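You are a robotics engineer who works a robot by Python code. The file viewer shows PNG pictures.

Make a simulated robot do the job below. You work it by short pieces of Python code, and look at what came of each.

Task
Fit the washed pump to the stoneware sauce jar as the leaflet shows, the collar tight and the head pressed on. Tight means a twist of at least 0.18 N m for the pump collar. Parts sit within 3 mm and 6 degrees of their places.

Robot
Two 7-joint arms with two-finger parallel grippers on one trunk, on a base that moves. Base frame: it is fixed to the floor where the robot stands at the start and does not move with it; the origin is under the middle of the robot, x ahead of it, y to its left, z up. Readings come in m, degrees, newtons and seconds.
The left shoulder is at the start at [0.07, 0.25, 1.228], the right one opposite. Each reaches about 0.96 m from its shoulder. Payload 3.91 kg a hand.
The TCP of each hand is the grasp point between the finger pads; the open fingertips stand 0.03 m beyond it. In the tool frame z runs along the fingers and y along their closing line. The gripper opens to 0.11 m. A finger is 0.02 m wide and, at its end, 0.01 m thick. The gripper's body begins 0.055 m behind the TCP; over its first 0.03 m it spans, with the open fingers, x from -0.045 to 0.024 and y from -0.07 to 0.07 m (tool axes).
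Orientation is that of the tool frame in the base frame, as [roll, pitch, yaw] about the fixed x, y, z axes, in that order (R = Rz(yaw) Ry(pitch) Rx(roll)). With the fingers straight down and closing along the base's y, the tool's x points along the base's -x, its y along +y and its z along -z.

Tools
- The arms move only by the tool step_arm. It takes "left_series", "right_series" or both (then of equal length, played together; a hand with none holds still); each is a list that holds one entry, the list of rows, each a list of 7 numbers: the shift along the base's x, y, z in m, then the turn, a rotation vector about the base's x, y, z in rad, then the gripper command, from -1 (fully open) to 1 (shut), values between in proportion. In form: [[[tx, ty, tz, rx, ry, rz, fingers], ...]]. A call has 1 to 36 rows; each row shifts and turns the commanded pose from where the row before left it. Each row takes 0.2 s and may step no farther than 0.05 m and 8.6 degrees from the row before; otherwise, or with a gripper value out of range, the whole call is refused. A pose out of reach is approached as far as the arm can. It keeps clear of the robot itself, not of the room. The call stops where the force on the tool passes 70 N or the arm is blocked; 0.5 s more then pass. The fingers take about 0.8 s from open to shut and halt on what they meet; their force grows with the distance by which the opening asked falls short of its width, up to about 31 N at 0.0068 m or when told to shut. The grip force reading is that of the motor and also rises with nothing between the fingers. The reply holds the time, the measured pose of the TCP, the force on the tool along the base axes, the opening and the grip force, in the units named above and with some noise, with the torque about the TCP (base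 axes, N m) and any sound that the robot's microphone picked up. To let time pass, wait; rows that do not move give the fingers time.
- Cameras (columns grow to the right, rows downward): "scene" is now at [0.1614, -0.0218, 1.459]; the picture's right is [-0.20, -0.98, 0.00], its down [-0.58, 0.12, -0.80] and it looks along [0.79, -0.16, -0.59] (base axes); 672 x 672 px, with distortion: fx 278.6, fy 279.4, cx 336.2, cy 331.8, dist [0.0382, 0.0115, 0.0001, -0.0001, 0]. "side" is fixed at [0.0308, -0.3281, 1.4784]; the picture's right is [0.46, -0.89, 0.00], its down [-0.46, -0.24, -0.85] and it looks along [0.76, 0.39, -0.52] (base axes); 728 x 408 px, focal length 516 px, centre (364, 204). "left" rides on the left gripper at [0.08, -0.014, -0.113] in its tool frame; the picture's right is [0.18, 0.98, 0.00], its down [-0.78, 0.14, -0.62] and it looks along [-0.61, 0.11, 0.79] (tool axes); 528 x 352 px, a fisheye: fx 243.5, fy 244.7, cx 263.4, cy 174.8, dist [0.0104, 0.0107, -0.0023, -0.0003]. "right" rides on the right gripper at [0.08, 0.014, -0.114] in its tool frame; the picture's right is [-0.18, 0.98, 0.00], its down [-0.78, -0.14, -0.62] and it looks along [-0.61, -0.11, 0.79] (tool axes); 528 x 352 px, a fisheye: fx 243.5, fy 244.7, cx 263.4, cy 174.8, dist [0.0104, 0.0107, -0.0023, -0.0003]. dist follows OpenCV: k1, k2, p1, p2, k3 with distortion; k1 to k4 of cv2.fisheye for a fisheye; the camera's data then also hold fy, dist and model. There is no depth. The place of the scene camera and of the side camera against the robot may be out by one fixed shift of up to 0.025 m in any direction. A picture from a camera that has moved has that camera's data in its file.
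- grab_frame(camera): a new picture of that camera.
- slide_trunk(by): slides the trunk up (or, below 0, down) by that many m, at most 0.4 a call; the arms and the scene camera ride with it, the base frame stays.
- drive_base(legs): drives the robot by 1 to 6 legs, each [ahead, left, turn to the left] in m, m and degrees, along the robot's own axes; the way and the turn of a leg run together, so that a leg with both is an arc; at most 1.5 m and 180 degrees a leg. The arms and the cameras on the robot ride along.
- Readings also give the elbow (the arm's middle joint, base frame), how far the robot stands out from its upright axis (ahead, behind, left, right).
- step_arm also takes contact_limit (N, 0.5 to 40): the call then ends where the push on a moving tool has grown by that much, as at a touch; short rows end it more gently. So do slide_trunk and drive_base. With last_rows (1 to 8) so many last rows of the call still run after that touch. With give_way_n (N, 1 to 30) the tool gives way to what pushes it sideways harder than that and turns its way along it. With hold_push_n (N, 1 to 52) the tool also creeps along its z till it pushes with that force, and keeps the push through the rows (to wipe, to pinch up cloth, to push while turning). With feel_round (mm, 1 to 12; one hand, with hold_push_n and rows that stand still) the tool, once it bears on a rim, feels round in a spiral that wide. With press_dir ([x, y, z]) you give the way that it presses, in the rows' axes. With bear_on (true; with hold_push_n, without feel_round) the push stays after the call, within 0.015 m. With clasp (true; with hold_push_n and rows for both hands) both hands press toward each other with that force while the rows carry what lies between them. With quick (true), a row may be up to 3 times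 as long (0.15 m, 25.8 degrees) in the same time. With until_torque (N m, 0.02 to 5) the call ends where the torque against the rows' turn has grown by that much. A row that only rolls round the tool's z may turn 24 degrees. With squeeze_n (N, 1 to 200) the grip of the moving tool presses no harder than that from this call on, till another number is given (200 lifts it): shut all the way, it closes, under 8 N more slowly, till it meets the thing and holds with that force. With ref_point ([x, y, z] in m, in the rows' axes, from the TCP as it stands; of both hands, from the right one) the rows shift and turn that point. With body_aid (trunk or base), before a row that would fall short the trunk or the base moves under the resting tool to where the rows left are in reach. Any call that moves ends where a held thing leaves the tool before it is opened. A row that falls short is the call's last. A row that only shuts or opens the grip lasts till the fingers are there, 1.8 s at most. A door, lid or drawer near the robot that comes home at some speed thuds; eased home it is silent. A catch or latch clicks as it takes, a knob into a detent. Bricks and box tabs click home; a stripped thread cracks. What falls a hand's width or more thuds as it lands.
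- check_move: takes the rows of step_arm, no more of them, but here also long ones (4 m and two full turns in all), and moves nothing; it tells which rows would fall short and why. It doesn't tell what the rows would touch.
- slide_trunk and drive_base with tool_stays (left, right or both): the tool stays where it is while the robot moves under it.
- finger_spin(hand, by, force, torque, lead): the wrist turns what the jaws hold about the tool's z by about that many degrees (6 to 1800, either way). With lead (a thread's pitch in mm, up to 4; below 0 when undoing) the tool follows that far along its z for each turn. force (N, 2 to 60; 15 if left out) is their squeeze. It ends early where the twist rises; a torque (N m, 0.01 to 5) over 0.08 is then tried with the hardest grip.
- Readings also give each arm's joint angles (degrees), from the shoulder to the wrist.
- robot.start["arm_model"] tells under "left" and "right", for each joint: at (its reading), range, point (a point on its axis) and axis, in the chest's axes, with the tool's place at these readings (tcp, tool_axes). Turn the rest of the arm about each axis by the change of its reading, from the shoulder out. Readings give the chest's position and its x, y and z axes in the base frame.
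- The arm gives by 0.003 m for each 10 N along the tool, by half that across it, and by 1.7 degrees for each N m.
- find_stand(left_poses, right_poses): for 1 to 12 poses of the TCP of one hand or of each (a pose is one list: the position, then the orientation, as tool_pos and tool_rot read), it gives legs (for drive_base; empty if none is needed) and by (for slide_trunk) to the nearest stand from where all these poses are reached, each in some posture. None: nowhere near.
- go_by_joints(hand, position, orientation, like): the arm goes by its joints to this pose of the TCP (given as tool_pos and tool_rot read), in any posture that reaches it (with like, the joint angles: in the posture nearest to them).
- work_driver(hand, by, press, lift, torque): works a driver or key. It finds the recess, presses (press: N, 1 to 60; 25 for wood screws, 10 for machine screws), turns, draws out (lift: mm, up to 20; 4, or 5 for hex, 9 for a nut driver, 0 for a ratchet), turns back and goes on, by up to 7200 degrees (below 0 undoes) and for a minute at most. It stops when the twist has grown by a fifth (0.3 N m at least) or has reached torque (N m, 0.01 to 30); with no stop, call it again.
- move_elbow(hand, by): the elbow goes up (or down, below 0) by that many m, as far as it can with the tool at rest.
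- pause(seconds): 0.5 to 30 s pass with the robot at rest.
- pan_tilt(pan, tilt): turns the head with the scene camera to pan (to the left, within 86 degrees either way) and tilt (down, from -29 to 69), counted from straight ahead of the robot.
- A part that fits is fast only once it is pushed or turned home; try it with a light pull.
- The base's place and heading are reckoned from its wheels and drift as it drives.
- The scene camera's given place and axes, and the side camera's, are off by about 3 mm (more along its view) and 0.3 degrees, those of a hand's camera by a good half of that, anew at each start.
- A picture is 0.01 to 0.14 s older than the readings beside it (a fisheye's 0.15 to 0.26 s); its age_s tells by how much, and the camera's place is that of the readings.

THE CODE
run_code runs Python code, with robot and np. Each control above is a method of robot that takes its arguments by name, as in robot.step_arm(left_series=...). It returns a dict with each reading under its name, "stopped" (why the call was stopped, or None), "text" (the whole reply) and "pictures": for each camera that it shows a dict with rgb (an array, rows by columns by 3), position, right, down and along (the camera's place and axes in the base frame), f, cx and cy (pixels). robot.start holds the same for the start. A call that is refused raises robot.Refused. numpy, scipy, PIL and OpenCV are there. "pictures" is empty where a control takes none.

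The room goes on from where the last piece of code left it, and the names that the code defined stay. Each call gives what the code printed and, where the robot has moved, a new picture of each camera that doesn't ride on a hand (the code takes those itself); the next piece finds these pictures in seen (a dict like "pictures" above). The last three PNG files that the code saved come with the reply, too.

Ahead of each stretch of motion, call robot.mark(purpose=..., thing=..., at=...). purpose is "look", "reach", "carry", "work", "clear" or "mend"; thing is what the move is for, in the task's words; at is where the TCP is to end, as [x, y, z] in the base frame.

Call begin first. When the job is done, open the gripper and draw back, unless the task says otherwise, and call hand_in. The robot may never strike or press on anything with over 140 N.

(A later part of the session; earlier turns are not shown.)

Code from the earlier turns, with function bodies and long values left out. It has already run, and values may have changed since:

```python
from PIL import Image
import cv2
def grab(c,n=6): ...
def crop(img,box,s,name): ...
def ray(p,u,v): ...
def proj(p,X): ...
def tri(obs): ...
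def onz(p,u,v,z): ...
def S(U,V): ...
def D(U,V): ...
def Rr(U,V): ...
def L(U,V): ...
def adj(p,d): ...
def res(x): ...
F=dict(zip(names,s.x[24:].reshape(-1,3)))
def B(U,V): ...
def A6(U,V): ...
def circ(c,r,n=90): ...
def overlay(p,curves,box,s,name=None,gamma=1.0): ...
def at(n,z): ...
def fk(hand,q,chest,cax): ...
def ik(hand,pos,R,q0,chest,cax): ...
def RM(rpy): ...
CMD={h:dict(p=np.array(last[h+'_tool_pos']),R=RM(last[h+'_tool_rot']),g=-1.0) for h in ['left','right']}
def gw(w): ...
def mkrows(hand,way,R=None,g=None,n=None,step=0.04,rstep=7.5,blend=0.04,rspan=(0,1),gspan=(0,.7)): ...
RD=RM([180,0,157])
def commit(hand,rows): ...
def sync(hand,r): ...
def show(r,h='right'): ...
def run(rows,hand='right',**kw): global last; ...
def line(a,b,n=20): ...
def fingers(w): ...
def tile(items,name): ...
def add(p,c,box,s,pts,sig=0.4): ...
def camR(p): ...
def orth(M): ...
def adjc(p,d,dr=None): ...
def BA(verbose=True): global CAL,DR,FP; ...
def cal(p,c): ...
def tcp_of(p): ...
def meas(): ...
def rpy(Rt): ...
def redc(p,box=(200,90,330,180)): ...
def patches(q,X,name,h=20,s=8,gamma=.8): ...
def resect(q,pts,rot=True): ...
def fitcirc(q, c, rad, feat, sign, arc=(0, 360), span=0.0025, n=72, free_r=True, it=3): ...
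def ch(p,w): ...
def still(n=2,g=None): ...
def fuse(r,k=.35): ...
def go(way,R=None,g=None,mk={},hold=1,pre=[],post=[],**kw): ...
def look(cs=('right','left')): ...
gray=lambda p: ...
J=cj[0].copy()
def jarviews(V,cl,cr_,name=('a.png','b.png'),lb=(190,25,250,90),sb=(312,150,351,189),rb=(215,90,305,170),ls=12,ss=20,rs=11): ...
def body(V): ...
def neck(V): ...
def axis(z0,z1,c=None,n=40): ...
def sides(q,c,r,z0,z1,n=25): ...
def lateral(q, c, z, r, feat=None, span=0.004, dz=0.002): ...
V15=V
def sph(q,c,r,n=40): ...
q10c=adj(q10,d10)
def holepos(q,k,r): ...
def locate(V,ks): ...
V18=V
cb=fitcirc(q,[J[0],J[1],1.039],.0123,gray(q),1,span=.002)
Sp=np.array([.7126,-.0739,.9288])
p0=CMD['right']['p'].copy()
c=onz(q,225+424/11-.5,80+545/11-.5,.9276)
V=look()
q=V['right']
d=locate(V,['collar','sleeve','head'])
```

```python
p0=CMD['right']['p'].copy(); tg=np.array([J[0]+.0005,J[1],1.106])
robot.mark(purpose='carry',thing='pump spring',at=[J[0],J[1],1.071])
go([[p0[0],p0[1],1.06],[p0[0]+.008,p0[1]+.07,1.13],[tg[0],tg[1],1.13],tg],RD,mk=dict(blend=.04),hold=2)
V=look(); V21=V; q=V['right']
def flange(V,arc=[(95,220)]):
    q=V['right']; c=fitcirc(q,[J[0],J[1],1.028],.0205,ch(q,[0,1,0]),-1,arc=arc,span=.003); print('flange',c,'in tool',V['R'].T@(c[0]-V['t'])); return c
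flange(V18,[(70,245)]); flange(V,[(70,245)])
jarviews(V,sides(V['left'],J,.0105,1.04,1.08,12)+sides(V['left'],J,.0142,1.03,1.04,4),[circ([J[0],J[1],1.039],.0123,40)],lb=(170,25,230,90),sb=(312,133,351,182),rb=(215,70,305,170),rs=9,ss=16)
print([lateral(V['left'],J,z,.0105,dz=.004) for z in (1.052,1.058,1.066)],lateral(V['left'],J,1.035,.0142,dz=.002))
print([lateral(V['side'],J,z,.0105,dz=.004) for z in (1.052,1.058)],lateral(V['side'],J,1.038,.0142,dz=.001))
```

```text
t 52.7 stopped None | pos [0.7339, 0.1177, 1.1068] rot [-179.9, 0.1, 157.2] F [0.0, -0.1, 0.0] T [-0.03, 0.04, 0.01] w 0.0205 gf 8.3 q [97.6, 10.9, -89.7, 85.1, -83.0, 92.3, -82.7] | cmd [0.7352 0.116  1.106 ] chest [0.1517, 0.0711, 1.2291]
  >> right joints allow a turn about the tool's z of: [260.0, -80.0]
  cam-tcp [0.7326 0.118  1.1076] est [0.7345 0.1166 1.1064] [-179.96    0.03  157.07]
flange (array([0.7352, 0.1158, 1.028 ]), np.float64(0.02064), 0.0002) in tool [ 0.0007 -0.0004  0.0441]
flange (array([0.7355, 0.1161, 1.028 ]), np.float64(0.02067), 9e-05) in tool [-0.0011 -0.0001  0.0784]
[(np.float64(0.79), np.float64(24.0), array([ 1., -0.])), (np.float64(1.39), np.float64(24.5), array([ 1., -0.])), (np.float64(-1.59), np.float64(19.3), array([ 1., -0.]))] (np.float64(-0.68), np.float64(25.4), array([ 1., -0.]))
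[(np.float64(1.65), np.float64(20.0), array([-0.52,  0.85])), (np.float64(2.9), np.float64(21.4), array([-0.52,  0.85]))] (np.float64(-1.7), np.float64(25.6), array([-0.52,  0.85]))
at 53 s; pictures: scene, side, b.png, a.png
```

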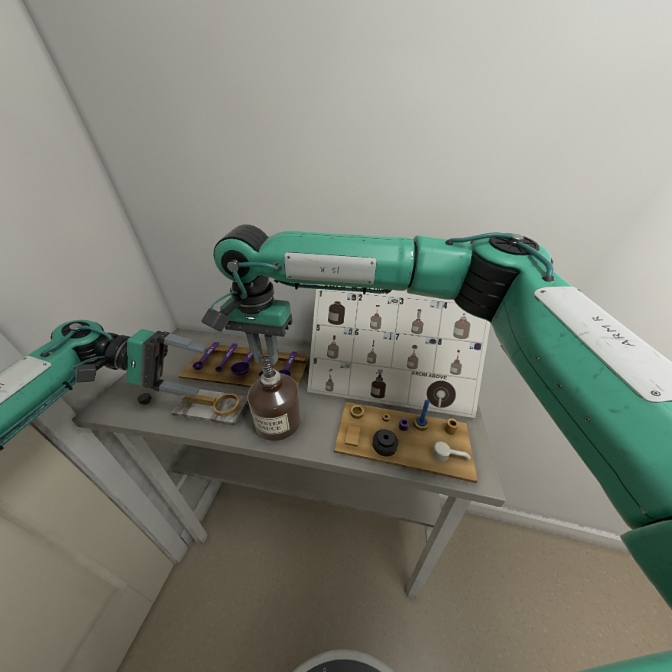

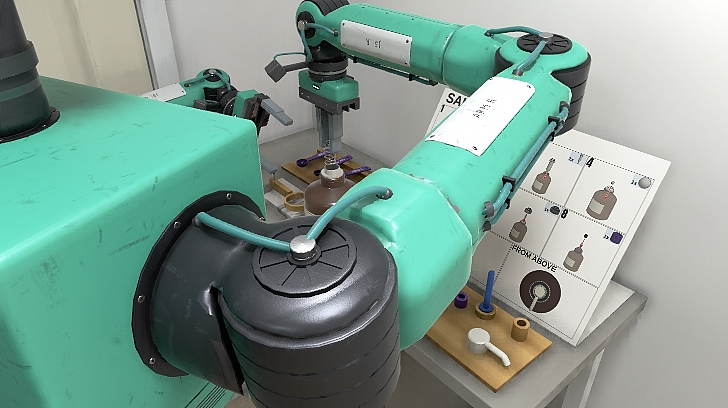

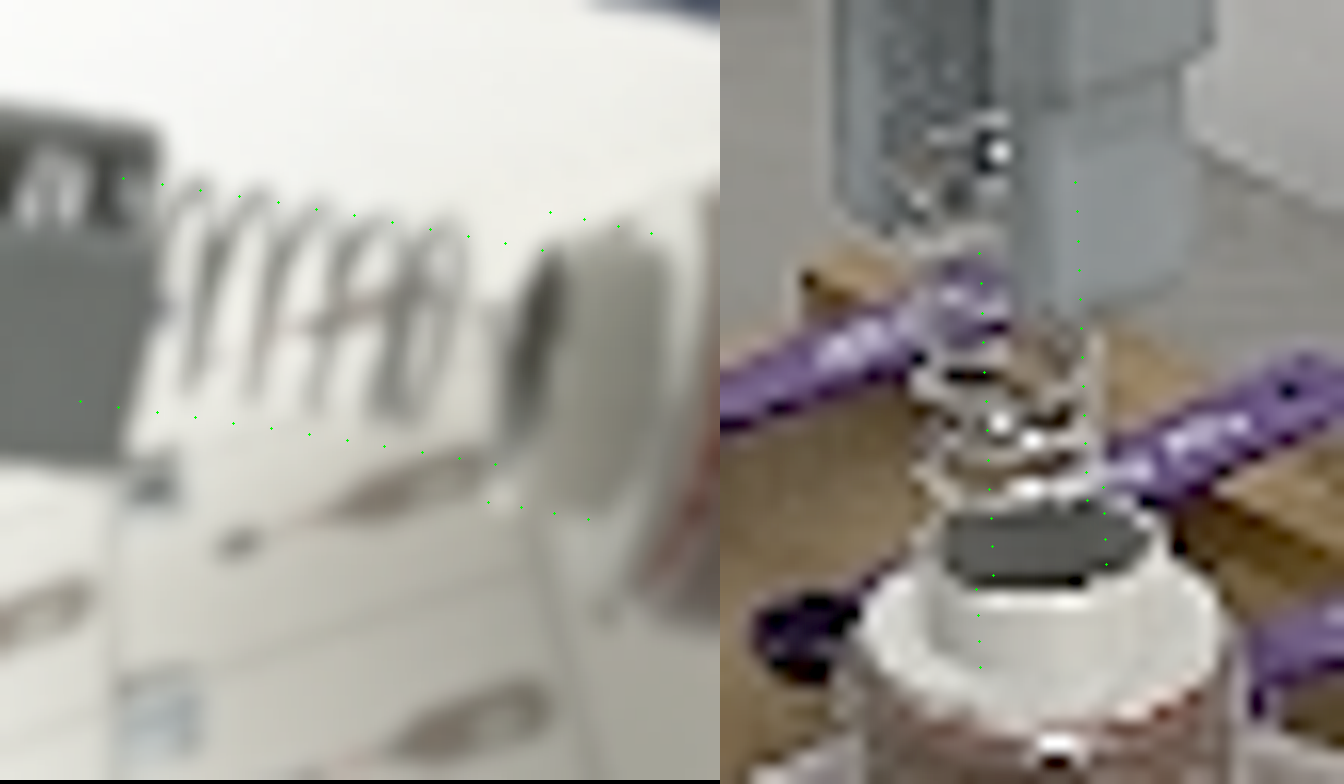

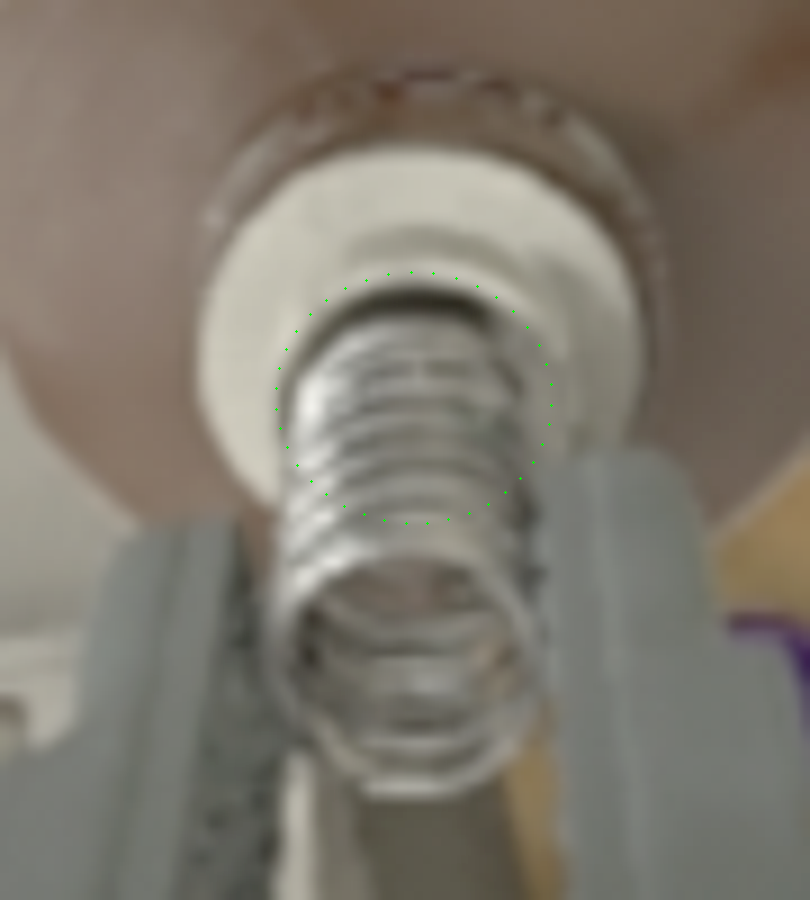

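```python
rows=[[.0014,-.0005,-.0012,0,0,0,1],[.0009,-.0003,-.0018,0,0,0,1],[0,0,-.003,0,0,0,1]]+[[0,0,-.0045,0,0,0,1]]*6+[[0,0,-.0025,0,0,0,1]]+still(2)
r=run(rows,contact_limit=3.0); fuse(r)
V=look(); V22=V; flange(V)
jarviews(V,[axis(1.02,1.06,n=15)],[circ([J[0],J[1],1.039],.0123,40)],lb=(180,25,240,90),sb=(312,143,351,182),rs=8)
```

```text
t 55.3 stopped None | pos [0.7363, 0.1154, 1.071] rot [-179.9, 0.0, 157.2] F [0.3, -0.6, 0.5] T [0.01, 0.0, 0.0] w 0.0205 gf 8.3 q [94.9, 11.1, -91.4, 85.3, -85.4, 89.9, -82.9] | cmd [0.7368 0.1158 1.0709] chest [0.1518, 0.0709, 1.2291]
  >> right joints allow a turn about the tool's z of: [260.0, -80.0]
  cam-tcp [0.7376 0.117  1.071 ] est [0.7369 0.116  1.0709] [-179.97    0.01  157.11]
flange (array([0.7344, 0.1163, 1.028 ]), np.float64(0.02035), 0.00011) in tool [ 0.0024 -0.0006  0.0429]
at 55 s; pictures: scene, side, b.png, a.png
```

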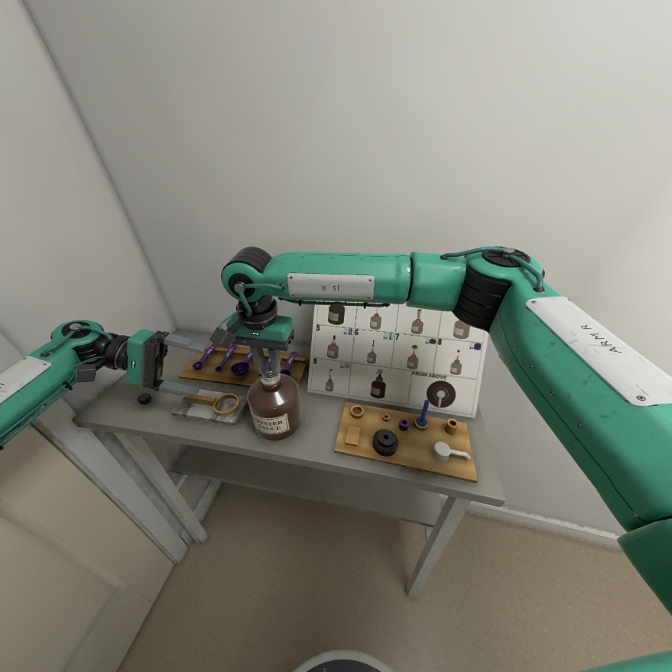

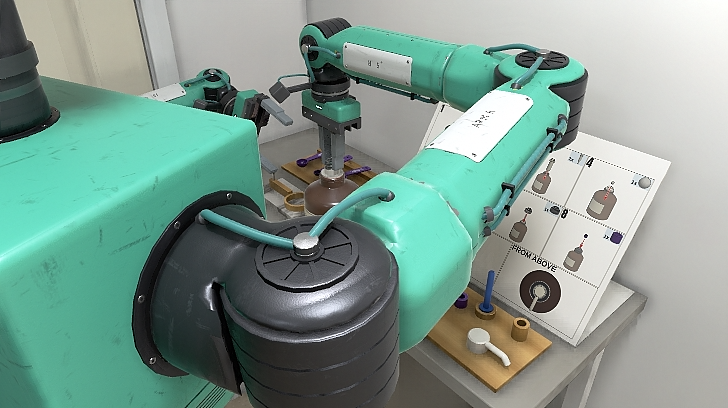

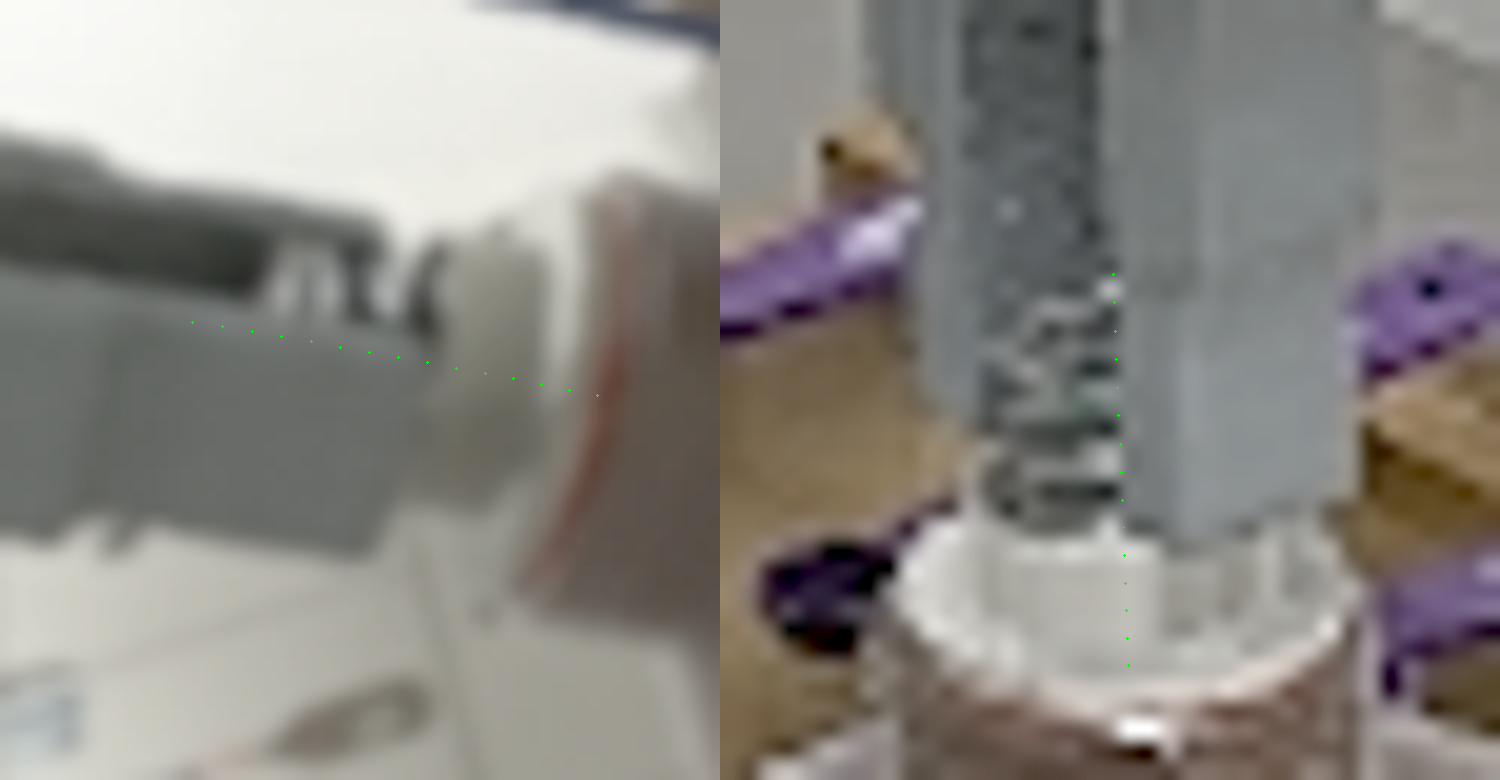

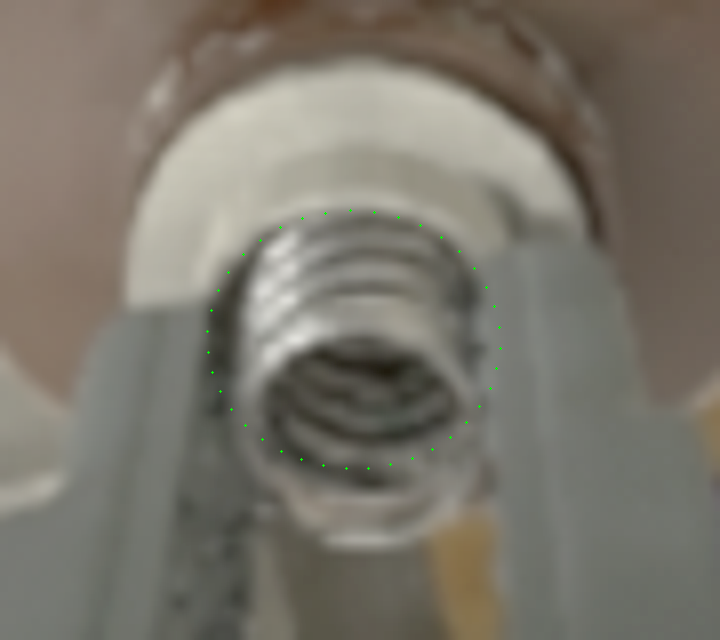

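```python
robot.mark(purpose='clear',thing='pump spring',at=list(CMD['right']['p']))
run(still(1,gw(.025))+still(2,gw(.030)))
V=look(); V23=V; q=V['right']
overlay(q,[],(210,80,310,180),6,'a.png',gamma=.6)
print(tri([(V15['qc'],324/2.5-.5,509/2.5-.5),(q10c,839/2.5-.5,236/2.5-.5)]))
```

```text
t 56.3 stopped None | pos [0.7363, 0.1149, 1.071] rot [-179.7, 0.0, 157.1] F [0.3, 0.7, -0.3] T [-0.02, 0.04, 0.0] w 0.0305 gf 0.1 q [94.9, 11.1, -91.4, 85.2, -85.3, 90.0, -82.9] | cmd [0.7369 0.116  1.0709] chest [0.1518, 0.0709, 1.2291]
  >> right joints allow a turn about the tool's z of: [260.0, -80.0]
(array([ 0.6529, -0.2111,  0.974 ]), [0.0005, 0.0005])
at 56 s; pictures: scene, side, a.png
```

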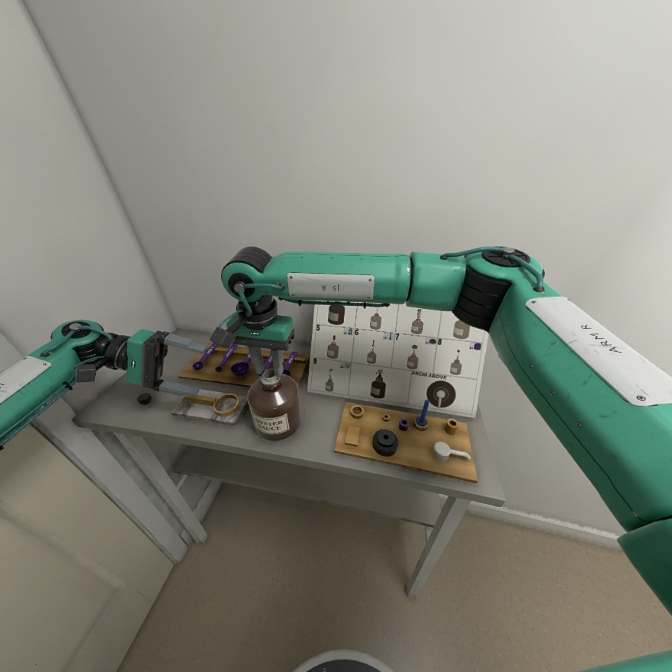

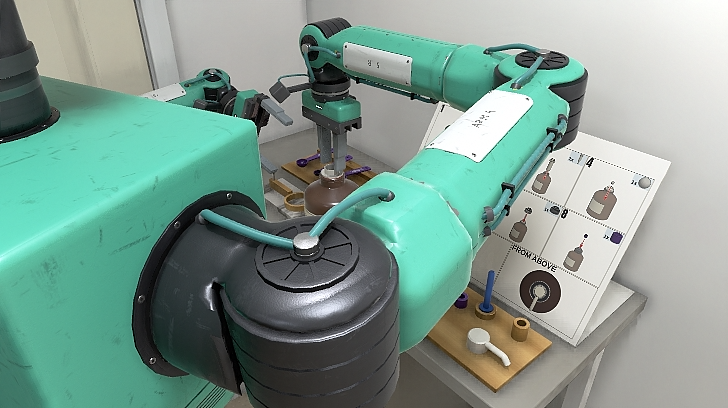

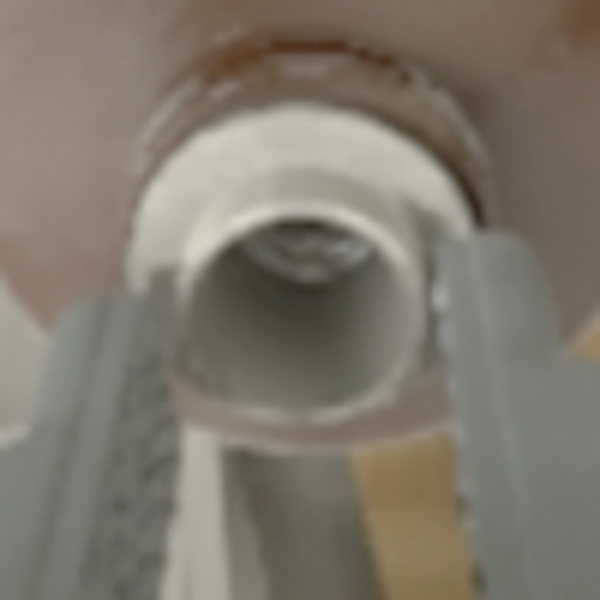

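```python
cb=fitcirc(q,[J[0],J[1],1.039],.0123,gray(q),1,span=.002); print(cb)
for z in (.995,1.0,1.005,1.01): print(z,np.linalg.norm((onz(q,210+310/6-.5,80+281/6-.5,z)-cb[0])[:2]))
St=np.array([.6530,-.2110,.9735])
p0=CMD['right']['p'].copy(); o=np.array([.001,.001,0])
robot.mark(purpose='reach',thing='pump piston',at=[St[0],St[1],.980])
go([[p0[0],p0[1],1.092],[St[0]+.001,St[1]+.001,1.06],[St[0]+.001,St[1]+.001,.980]],RD,mk=dict(blend=.04),hold=2)
V=look(); V24=V; q=V['right']
d=locate(V,['collar','sleeve','head'])
overlay(q,[circ(St-d[:3],.0045,20),circ([St[0]-d[0],St[1]-d[1],.8878],.0165,30),circ([St[0]-d[0],St[1]-d[1],.9],.0115,30)],(225,70,295,180),9,'a.png');
```

```text
(array([0.7349, 0.1164, 1.039 ]), np.float64(0.01232), 0.00013)
0.995 0.01781802402573904
1.0 0.015278527357671661
1.005 0.01274160005516457
1.01 0.01020915772342447
t 60.3 stopped None | pos [0.6569, -0.2126, 0.9811] rot [179.9, -0.1, 156.7] F [0.2, -1.0, -0.9] T [-0.01, -0.01, -0.02] w 0.0305 gf 0.0 q [87.6, 59.2, -96.0, 116.8, -95.0, 83.1, -98.6] | cmd [ 0.654 -0.21   0.98 ] chest [0.1516, 0.0694, 1.2279]
  >> right joints allow a turn about the tool's z of: [270.0, -70.0]
  cam-tcp [ 0.6569 -0.2122  0.9799] est [ 0.655  -0.2108  0.9802] [179.99  -0.02 156.9 ]
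collar [0.6 1.6 0. ]
sleeve [0.3 1.7 0. ]
head [0.9 1.6 0. ]
d [-0.0007 -0.0016  0.0003] [-0.3  0.2  0.1  0.7  0.  -0.9  0.  -0.  -0.2] tcp [ 0.6544 -0.2125  0.9805]
at 60 s; pictures: scene, side, a.png
```

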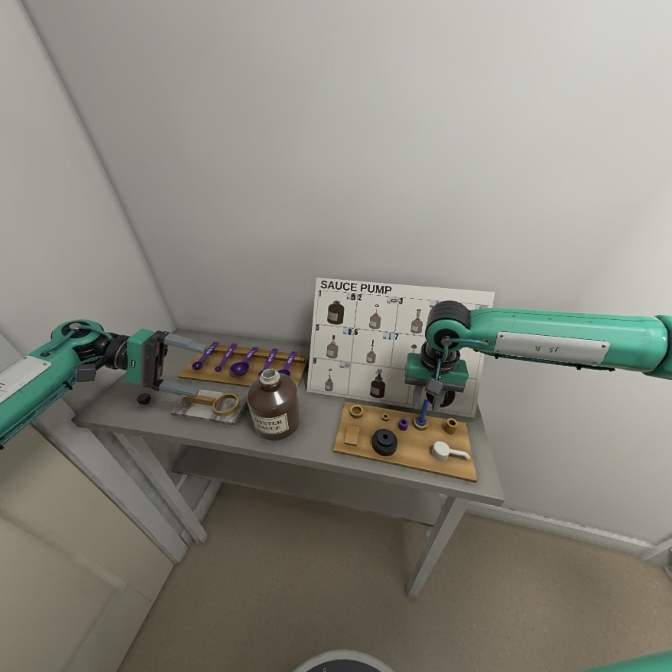

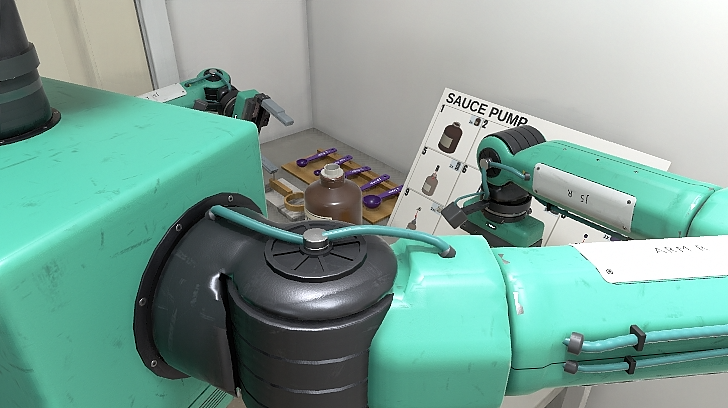

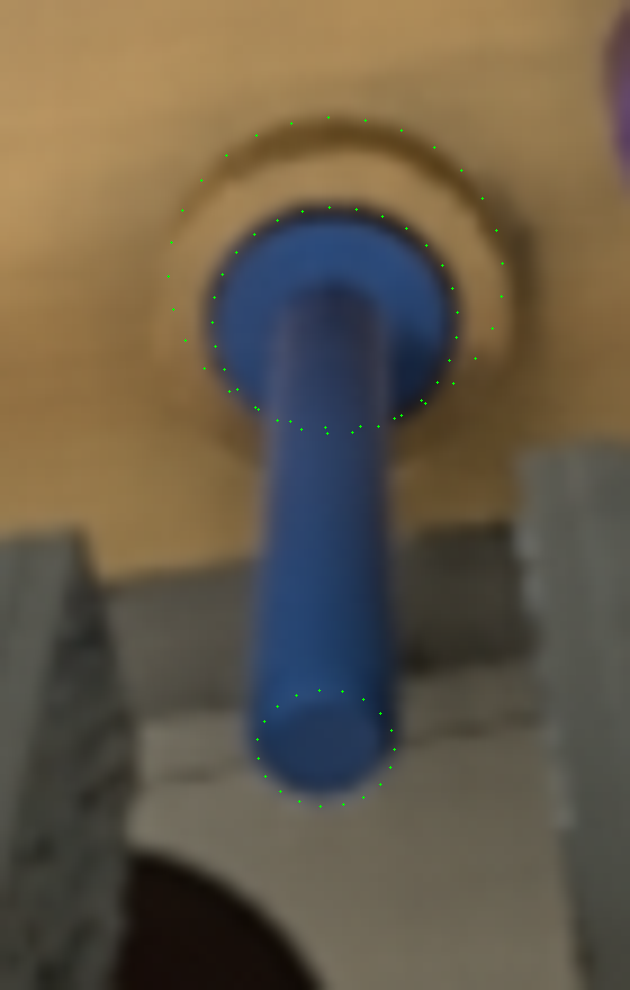

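```python
r=run([[-.0013,.0013,0,0,0,0,gw(.022)],[0,0,0,0,0,0,gw(.016)]]+still(3,1.0),squeeze_n=14); fuse(r)
V=look(); V25=V; q=V['right']
d=locate(V,['collar','sleeve','head'])
def disk(V,zt):
    q=V['right']; c=fitcirc(q,V['t']+V['R']@[0,0,zt],.011,ch(q,[-1,0,1]),-1,arc=[(50,265)],span=.003); print('disk',c,V['R'].T@(c[0]-V['t'])); return c
c=disk(V,.08)
overlay(q,[circ(V['t']+V['R']@[0,0,.008],.0045,20),circ(c[0],c[1],30)],(225,70,295,180),7,'a.png');
```

```text
t 62.1 stopped None | pos [0.6546, -0.2104, 0.9806] rot [179.9, 0.1, 156.7] F [1.3, 0.1, 1.7] T [0.02, -0.02, -0.01] w 0.0089 gf 12.9 q [87.5, 59.1, -96.0, 117.0, -95.2, 83.1, -98.3] | cmd [ 0.6537 -0.2095  0.9802] chest [0.1513, 0.0696, 1.2279]
  >> right joints allow a turn about the tool's z of: [270.0, -70.0]
  cam-tcp [ 0.6544 -0.2096  0.9784] est [ 0.654  -0.2097  0.9799] [179.96   0.03 156.84]
collar [0.6 0.8 0. ]
sleeve [0.3 0.6 0. ]
head [0.9 0.5 0. ]
d [-0.0007 -0.0006  0.    ] [-0.6  0.3  0.6  0.7 -0.2 -0.9 -0.  -0.  -0.2] tcp [ 0.6533 -0.2103  0.98  ]
disk (array([ 0.6541, -0.2105,  0.8999]), np.float64(0.01138), 4e-05) [-0.0004 -0.0008  0.08  ]
at 62 s; pictures: scene, side, a.png
```

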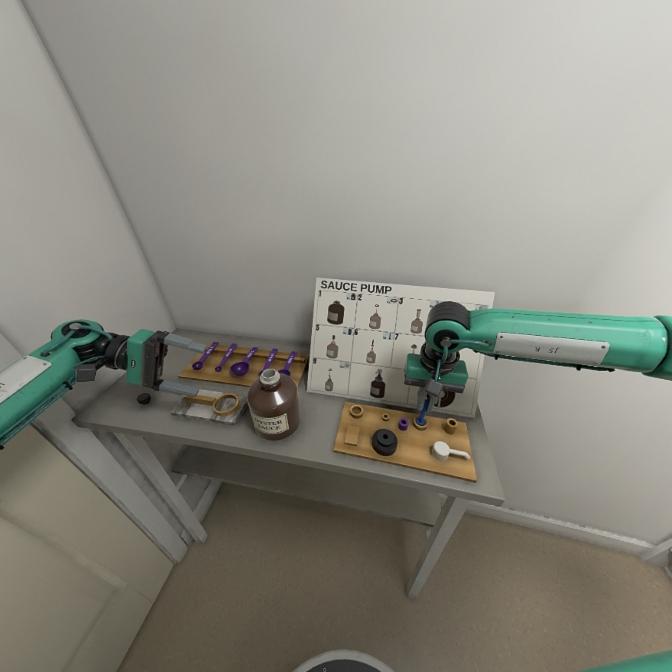

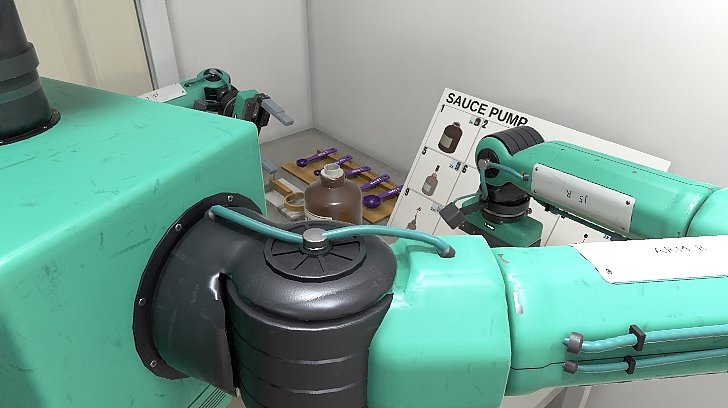

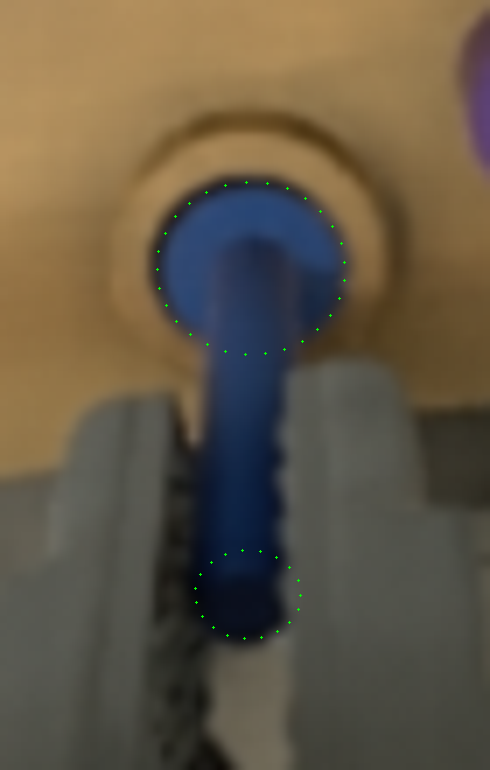

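```python
p0=CMD['right']['p'].copy(); tg=np.array([J[0]+.001,J[1],1.138])
robot.mark(purpose='carry',thing='pump piston',at=[J[0],J[1],1.10])
go([[p0[0],p0[1],1.08],[p0[0]+.04,p0[1]+.16,1.165],[tg[0],tg[1],1.165],tg],RD,mk=dict(blend=.05),hold=2)
V=look(); V26=V; q=V['right']
flange(V,[(70,245)]); disk(V,.08)
jarviews(V,[axis(1.03,1.11,n=25),circ([J[0],J[1],1.039],.0123,30),circ([J[0],J[1],1.058],.0115,30)],[circ([J[0],J[1],1.039],.0123,40)],lb=(160,25,230,90),sb=(312,128,351,182),rb=(225,65,300,145),rs=11,ss=15)
blue=lambda p: ch(p,[-1,0,1])
print([lateral(V['left'],J,z,.0047,dz=.004,span=.003) for z in (1.07,1.085,1.1)],lateral(V['left'],J,1.052,.0115,dz=.002))
print([lateral(V['side'],J,z,.0047,feat=ch(V['side'],[1,0,0]),dz=.004,span=.004) for z in (1.075,1.09)])
```

```text
t 66.4 stopped None | pos [0.7364, 0.1164, 1.1357] rot [-180.0, 0.1, 156.7] F [0.4, 0.2, 0.6] T [-0.02, 0.01, 0.01] w 0.0089 gf 13.3 q [100.2, 10.7, -88.7, 83.9, -80.6, 94.1, -83.0] | cmd [0.7357 0.116  1.138 ] chest [0.1519, 0.0712, 1.2282]
  >> right joints allow a turn about the tool's z of: [280.0, -80.0]
  cam-tcp [0.7352 0.1159 1.1359] est [0.7357 0.1161 1.1372] [-179.99    0.03  156.9 ]
flange (array([0.7357, 0.115 , 1.028 ]), np.float64(0.02084), 9e-05) in tool [-0.0004 -0.001   0.1092]
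disk (array([0.7352, 0.1159, 1.0572]), np.float64(0.0107), 0.00018) [ 0.0005 -0.0004  0.08  ]
[(np.float64(0.24), np.float64(8.9), array([ 1., -0.])), (np.float64(0.35), np.float64(8.9), array([ 1., -0.])), (np.float64(0.47), np.float64(8.7), array([ 1., -0.]))] (np.float64(0.03), np.float64(19.6), array([ 1., -0.]))
[(np.float64(1.27), np.float64(9.3), array([-0.52,  0.85])), (np.float64(0.93), np.float64(8.9), array([-0.52,  0.85]))]
at 66 s; pictures: scene, side, b.png, a.png
```

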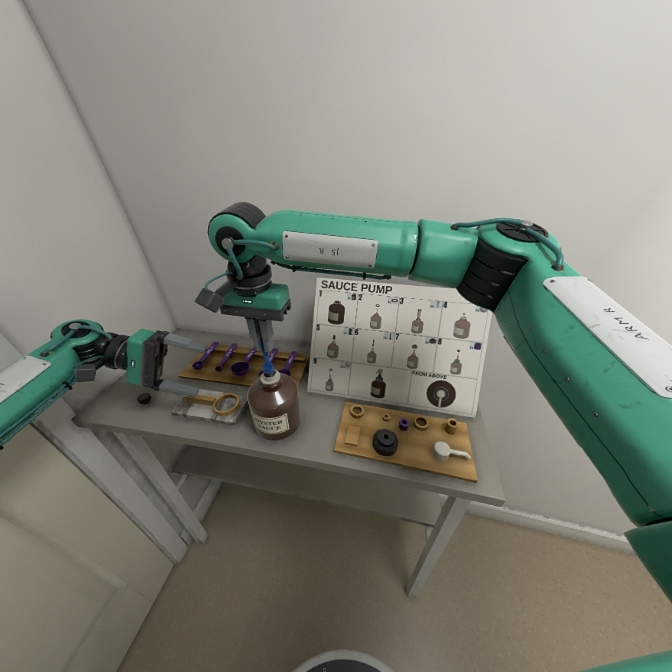

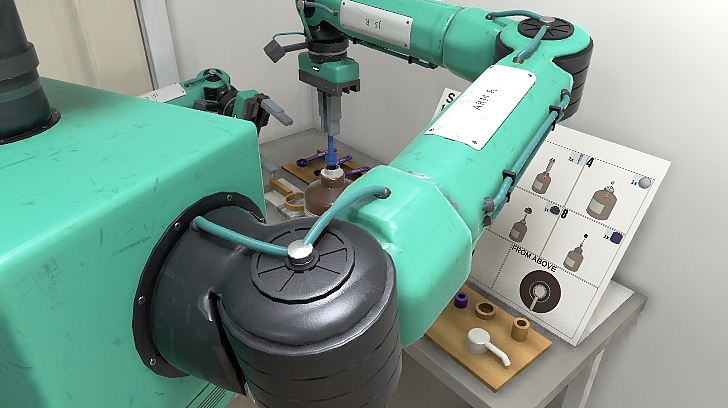

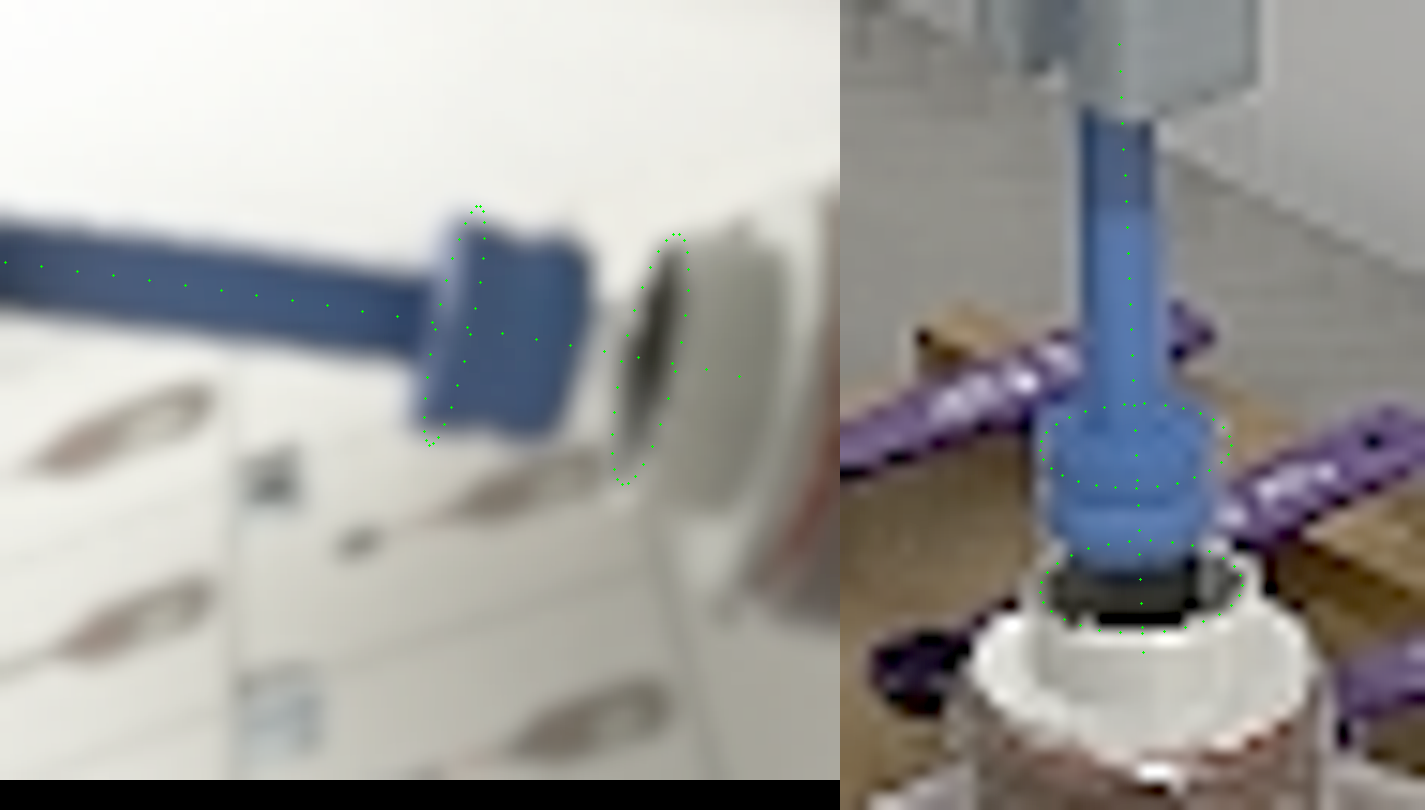

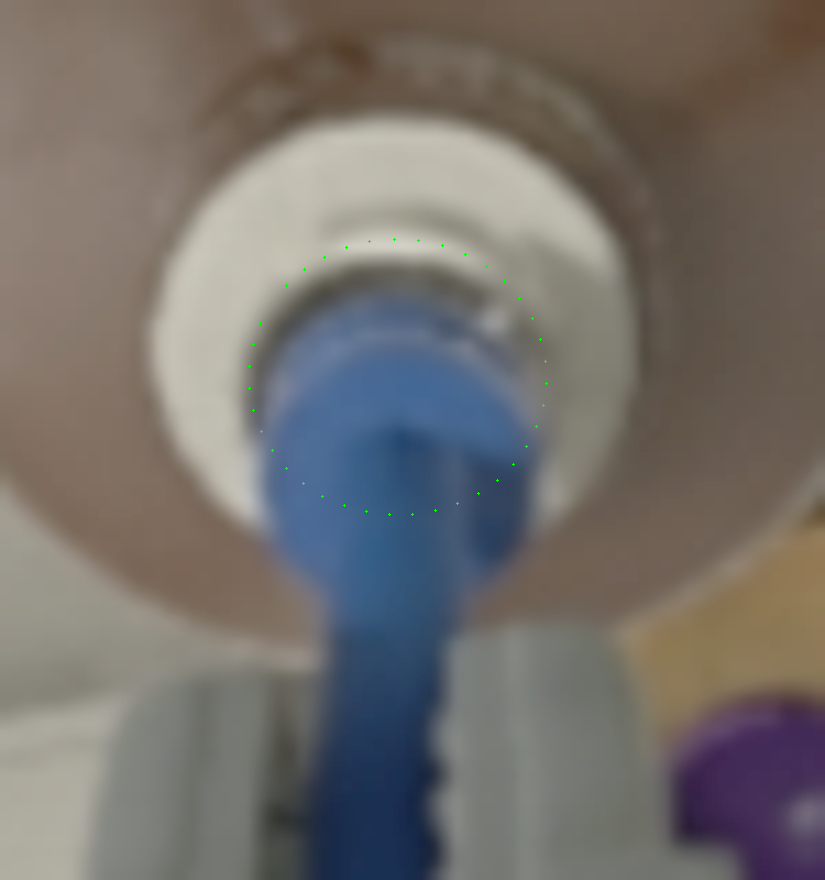

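```python
rows=[[.0001,-.0006,-.0015,0,0,0,1],[0,-.0003,-.002,0,0,0,1],[0,0,-.003,0,0,0,1]]+[[0,0,-.0045,0,0,0,1]]*6+[[0,0,-.0013,0,0,0,1]]*11+still(2)
r=run(rows,contact_limit=2.5); fuse(r,.5)
V=look(); V27=V; flange(V,[(70,245)])
jarviews(V,[axis(1.02,1.06,n=15)],[circ([J[0],J[1],1.039],.0123,40)],lb=(170,25,240,90),sb=(312,135,351,182),rb=(225,75,300,175),rs=8,ss=16)
```

```text
t 69.8 stopped stopped in row 15 (right hand): the force on the tool changed by as much as was asked; the commanded pose now lies on the row's line, as far along as the tool got | pos [0.7351, 0.1151, 1.0985] rot [-179.9, 0.1, 156.7] F [-0.4, -0.4, -0.2] T [-0.03, -0.01, 0.03] w 0.0089 gf 12.7 q [97.9, 11.1, -91.2, 85.3, -82.7, 90.9, -82.5] | cmd [0.7351 0.1151 1.0985] chest [0.1519, 0.0713, 1.2287]
  >> right joints allow a turn about the tool's z of: [260.0, -80.0]
  >> stopped in row 15 (right hand): the force on the tool changed by as much as was asked; the commanded pose now lies on the row's line, as far along as the tool got
  cam-tcp [0.7353 0.1147 1.0974] est [0.7352 0.115  1.0982] [-179.92    0.1   156.72]
flange (array([0.7347, 0.1151, 1.028 ]), np.float64(0.02069), 8e-05) in tool [ 0.0005 -0.      0.0702]
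at 70 s; pictures: scene, side, b.png, a.png
```

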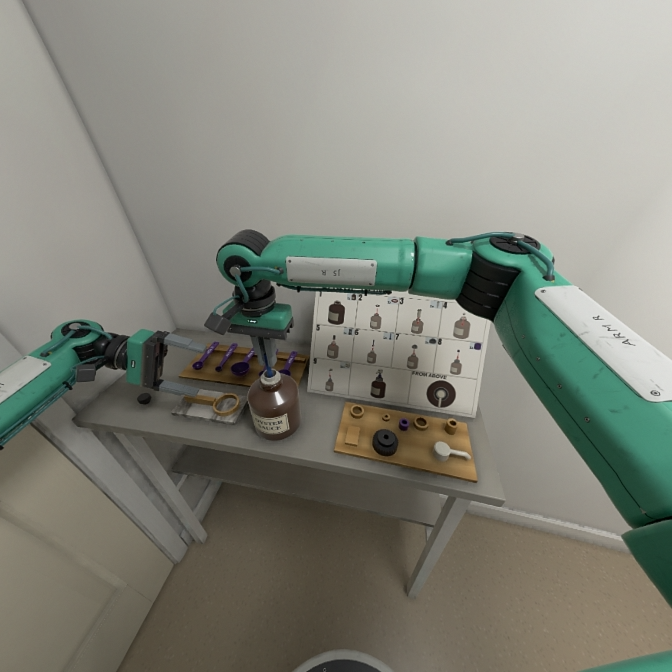

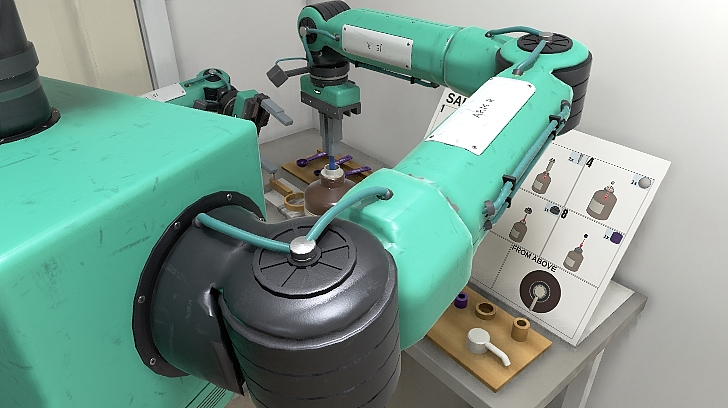

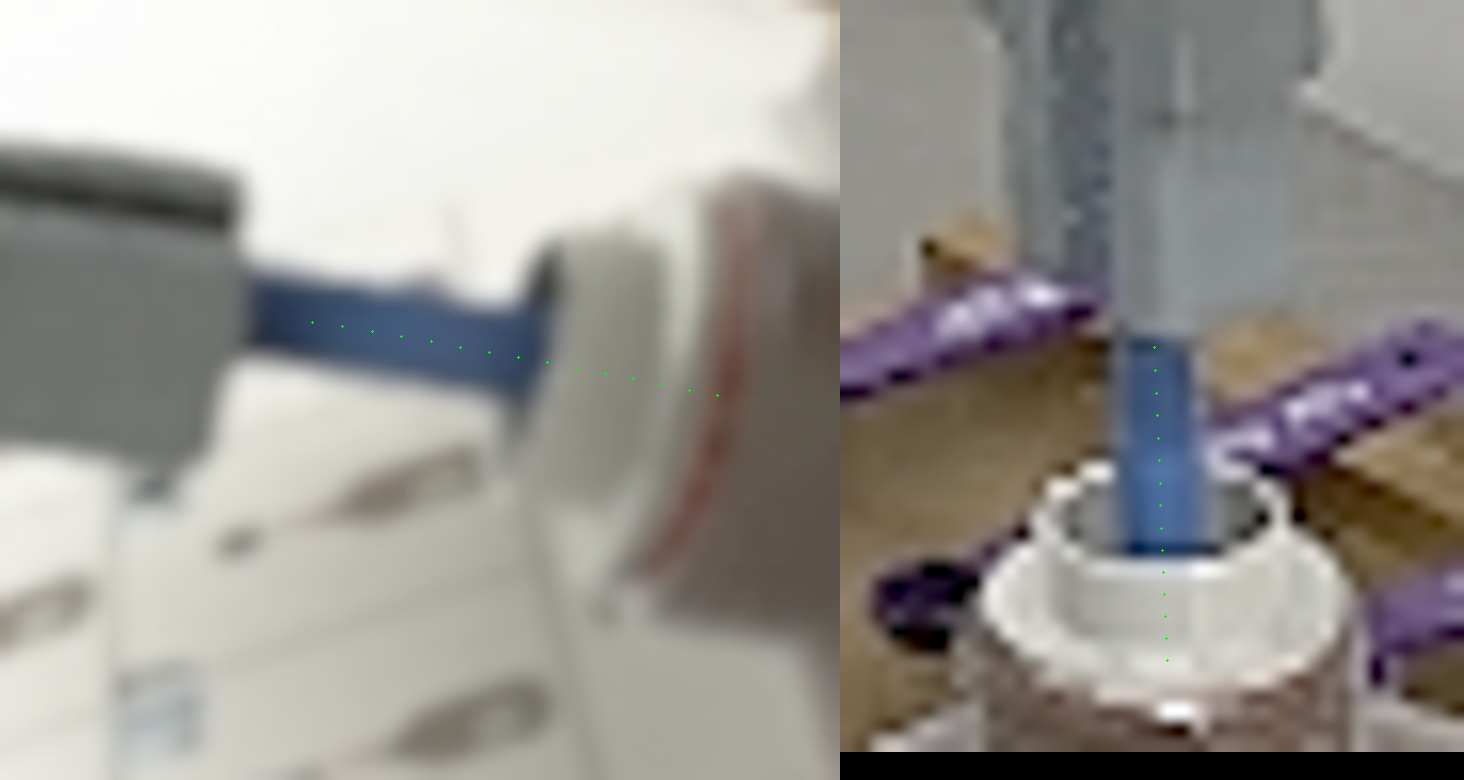

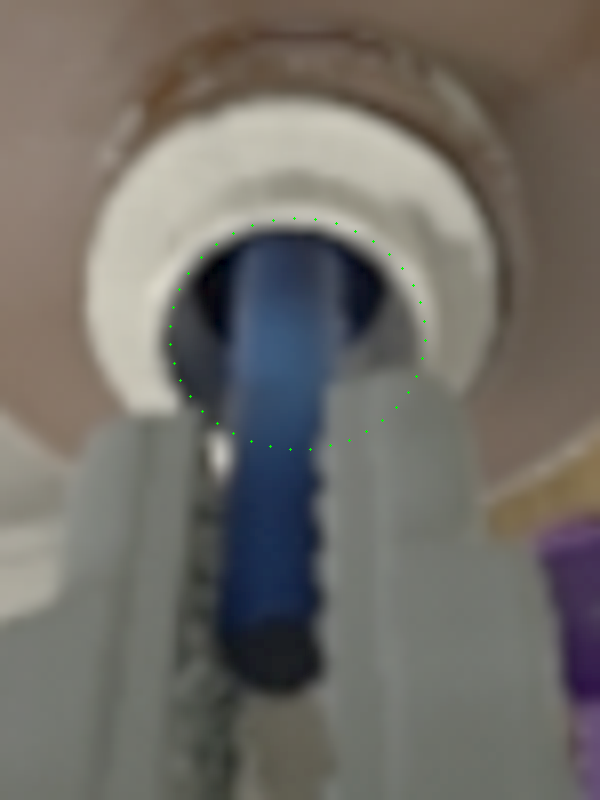

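```python
p0=CMD['right']['p'].copy()
robot.mark(purpose='clear',thing='pump piston',at=list(p0))
run(still(1,gw(.016))+still(1,gw(.026)))
Co=F['collar']
robot.mark(purpose='reach',thing='pump collar',at=[Co[0],Co[1],.926])
go([[p0[0],p0[1],1.155],[Co[0]+.02,Co[1]+.05,1.10],[Co[0]+.0007,Co[1]+.001,1.02],[Co[0]+.0007,Co[1]+.001,.926]],RD,gw(.072),mk=dict(blend=.025,gspan=(.05,.6)),hold=2)
V=look(); V28=V; q=V['right']
d=locate(V,['collar','sleeve','head'])
print('hole in tool',V['R'].T@(Co-d[:3]-V['t']))
overlay(q,[circ(Co-d[:3],.017,30),circ(Co-d[:3]-[0,0,.011],.027,40)],(190,80,330,200),6,'a.png')
sc=cal(grab('scene'),'scene'); sd=cal(grab('side'),'side')
for qq in (V['left'],sc,sd): print([lateral(qq,J,z,.0047,feat=ch(qq,[1,0,0]),dz=.003,span=.004)[:2] for z in (1.05,1.065,1.083)])
a=overlay(V['left'],[axis(1.04,1.092,n=14)],(160,25,240,90),10,gamma=.7); b=overlay(sc,[axis(1.04,1.092,n=14)],(245,340,295,390),13,gamma=.7)
Image.fromarray(np.hstack([a,b])).save('b.png')
def leaflet(q,name,a0,a1,b0,b1,res=.0002):
    TL,BL,BR=np.array([.9440,-.0180,1.1455]),np.array([.805,.039,.887]),np.array([.6495,-.3495,.885]); ex=(BR-BL)/np.linalg.norm(BR-BL); ey=(TL-BL)/np.linalg.norm(TL-BL)
    A,Bv=np.meshgrid(np.arange(a0,a1,res),np.arange(b1,b0,-res)); uv=proj(q,BL+A.reshape(-1,1)*ex+Bv.reshape(-1,1)*ey).reshape(*A.shape,2).astype(np.float32)
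    Image.fromarray(cv2.remap(q['rgb'],uv[...,0],uv[...,1],cv2.INTER_CUBIC)).save(name)
leaflet(V24['right'],'c.png',0.0,.42,0,.16,.0003)
```

```text
t 70.5 stopped None | pos [0.7352, 0.1151, 1.0986] rot [-179.8, 0.1, 157.3] F [-0.2, -0.2, 0.0] T [0.02, -0.01, 0.01] w 0.0261 gf 0.1 q [97.9, 11.0, -91.2, 85.2, -82.6, 91.0, -83.1] | cmd [0.7352 0.115  1.0982] chest [0.1519, 0.0713, 1.2287]
  >> right joints allow a turn about the tool's z of: [260.0, -80.0]
t 74.6 stopped None | pos [0.6206, -0.1111, 0.926] rot [179.8, 0.0, 157.4] F [0.8, -0.1, 0.7] T [0.0, -0.01, 0.01] w 0.0722 gf 0.1 q [83.0, 46.9, -100.0, 120.3, -102.2, 79.2, -82.3] | cmd [ 0.6218 -0.1114  0.926 ] chest [0.1534, 0.0703, 1.227]
  >> right joints allow a turn about the tool's z of: [260.0, -90.0]
  cam-tcp [ 0.6203 -0.1113  0.9255] est [ 0.6213 -0.1113  0.9259] [179.95  -0.01 157.13]
collar [1.7 2.2 0. ]
sleeve [ 0.  -0.5  0. ]
head [1.6 3.  0. ]
d [-0.0016 -0.0012  0.0007] [-4.  -0.1  7.1 -0.8 -2.   0.7 -0.1  0.2  1. ] tcp [ 0.6198 -0.1126  0.9266]
hole in tool [-0.0011  0.0007  0.0087]
[(np.float64(-0.62), np.float64(9.3)), (np.float64(-0.37), np.float64(8.9)), (np.float64(-0.26), np.float64(8.8))]
[(np.float64(-0.12), np.float64(9.7)), (np.float64(0.19), np.float64(9.3)), (np.float64(-1.19), np.float64(12.3))]
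[(np.float64(0.34), np.float64(9.6)), (np.float64(-0.46), np.float64(10.1)), (np.float64(0.03), np.float64(10.1))]
at 75 s; pictures: scene, side, a.png, b.png, c.png
```

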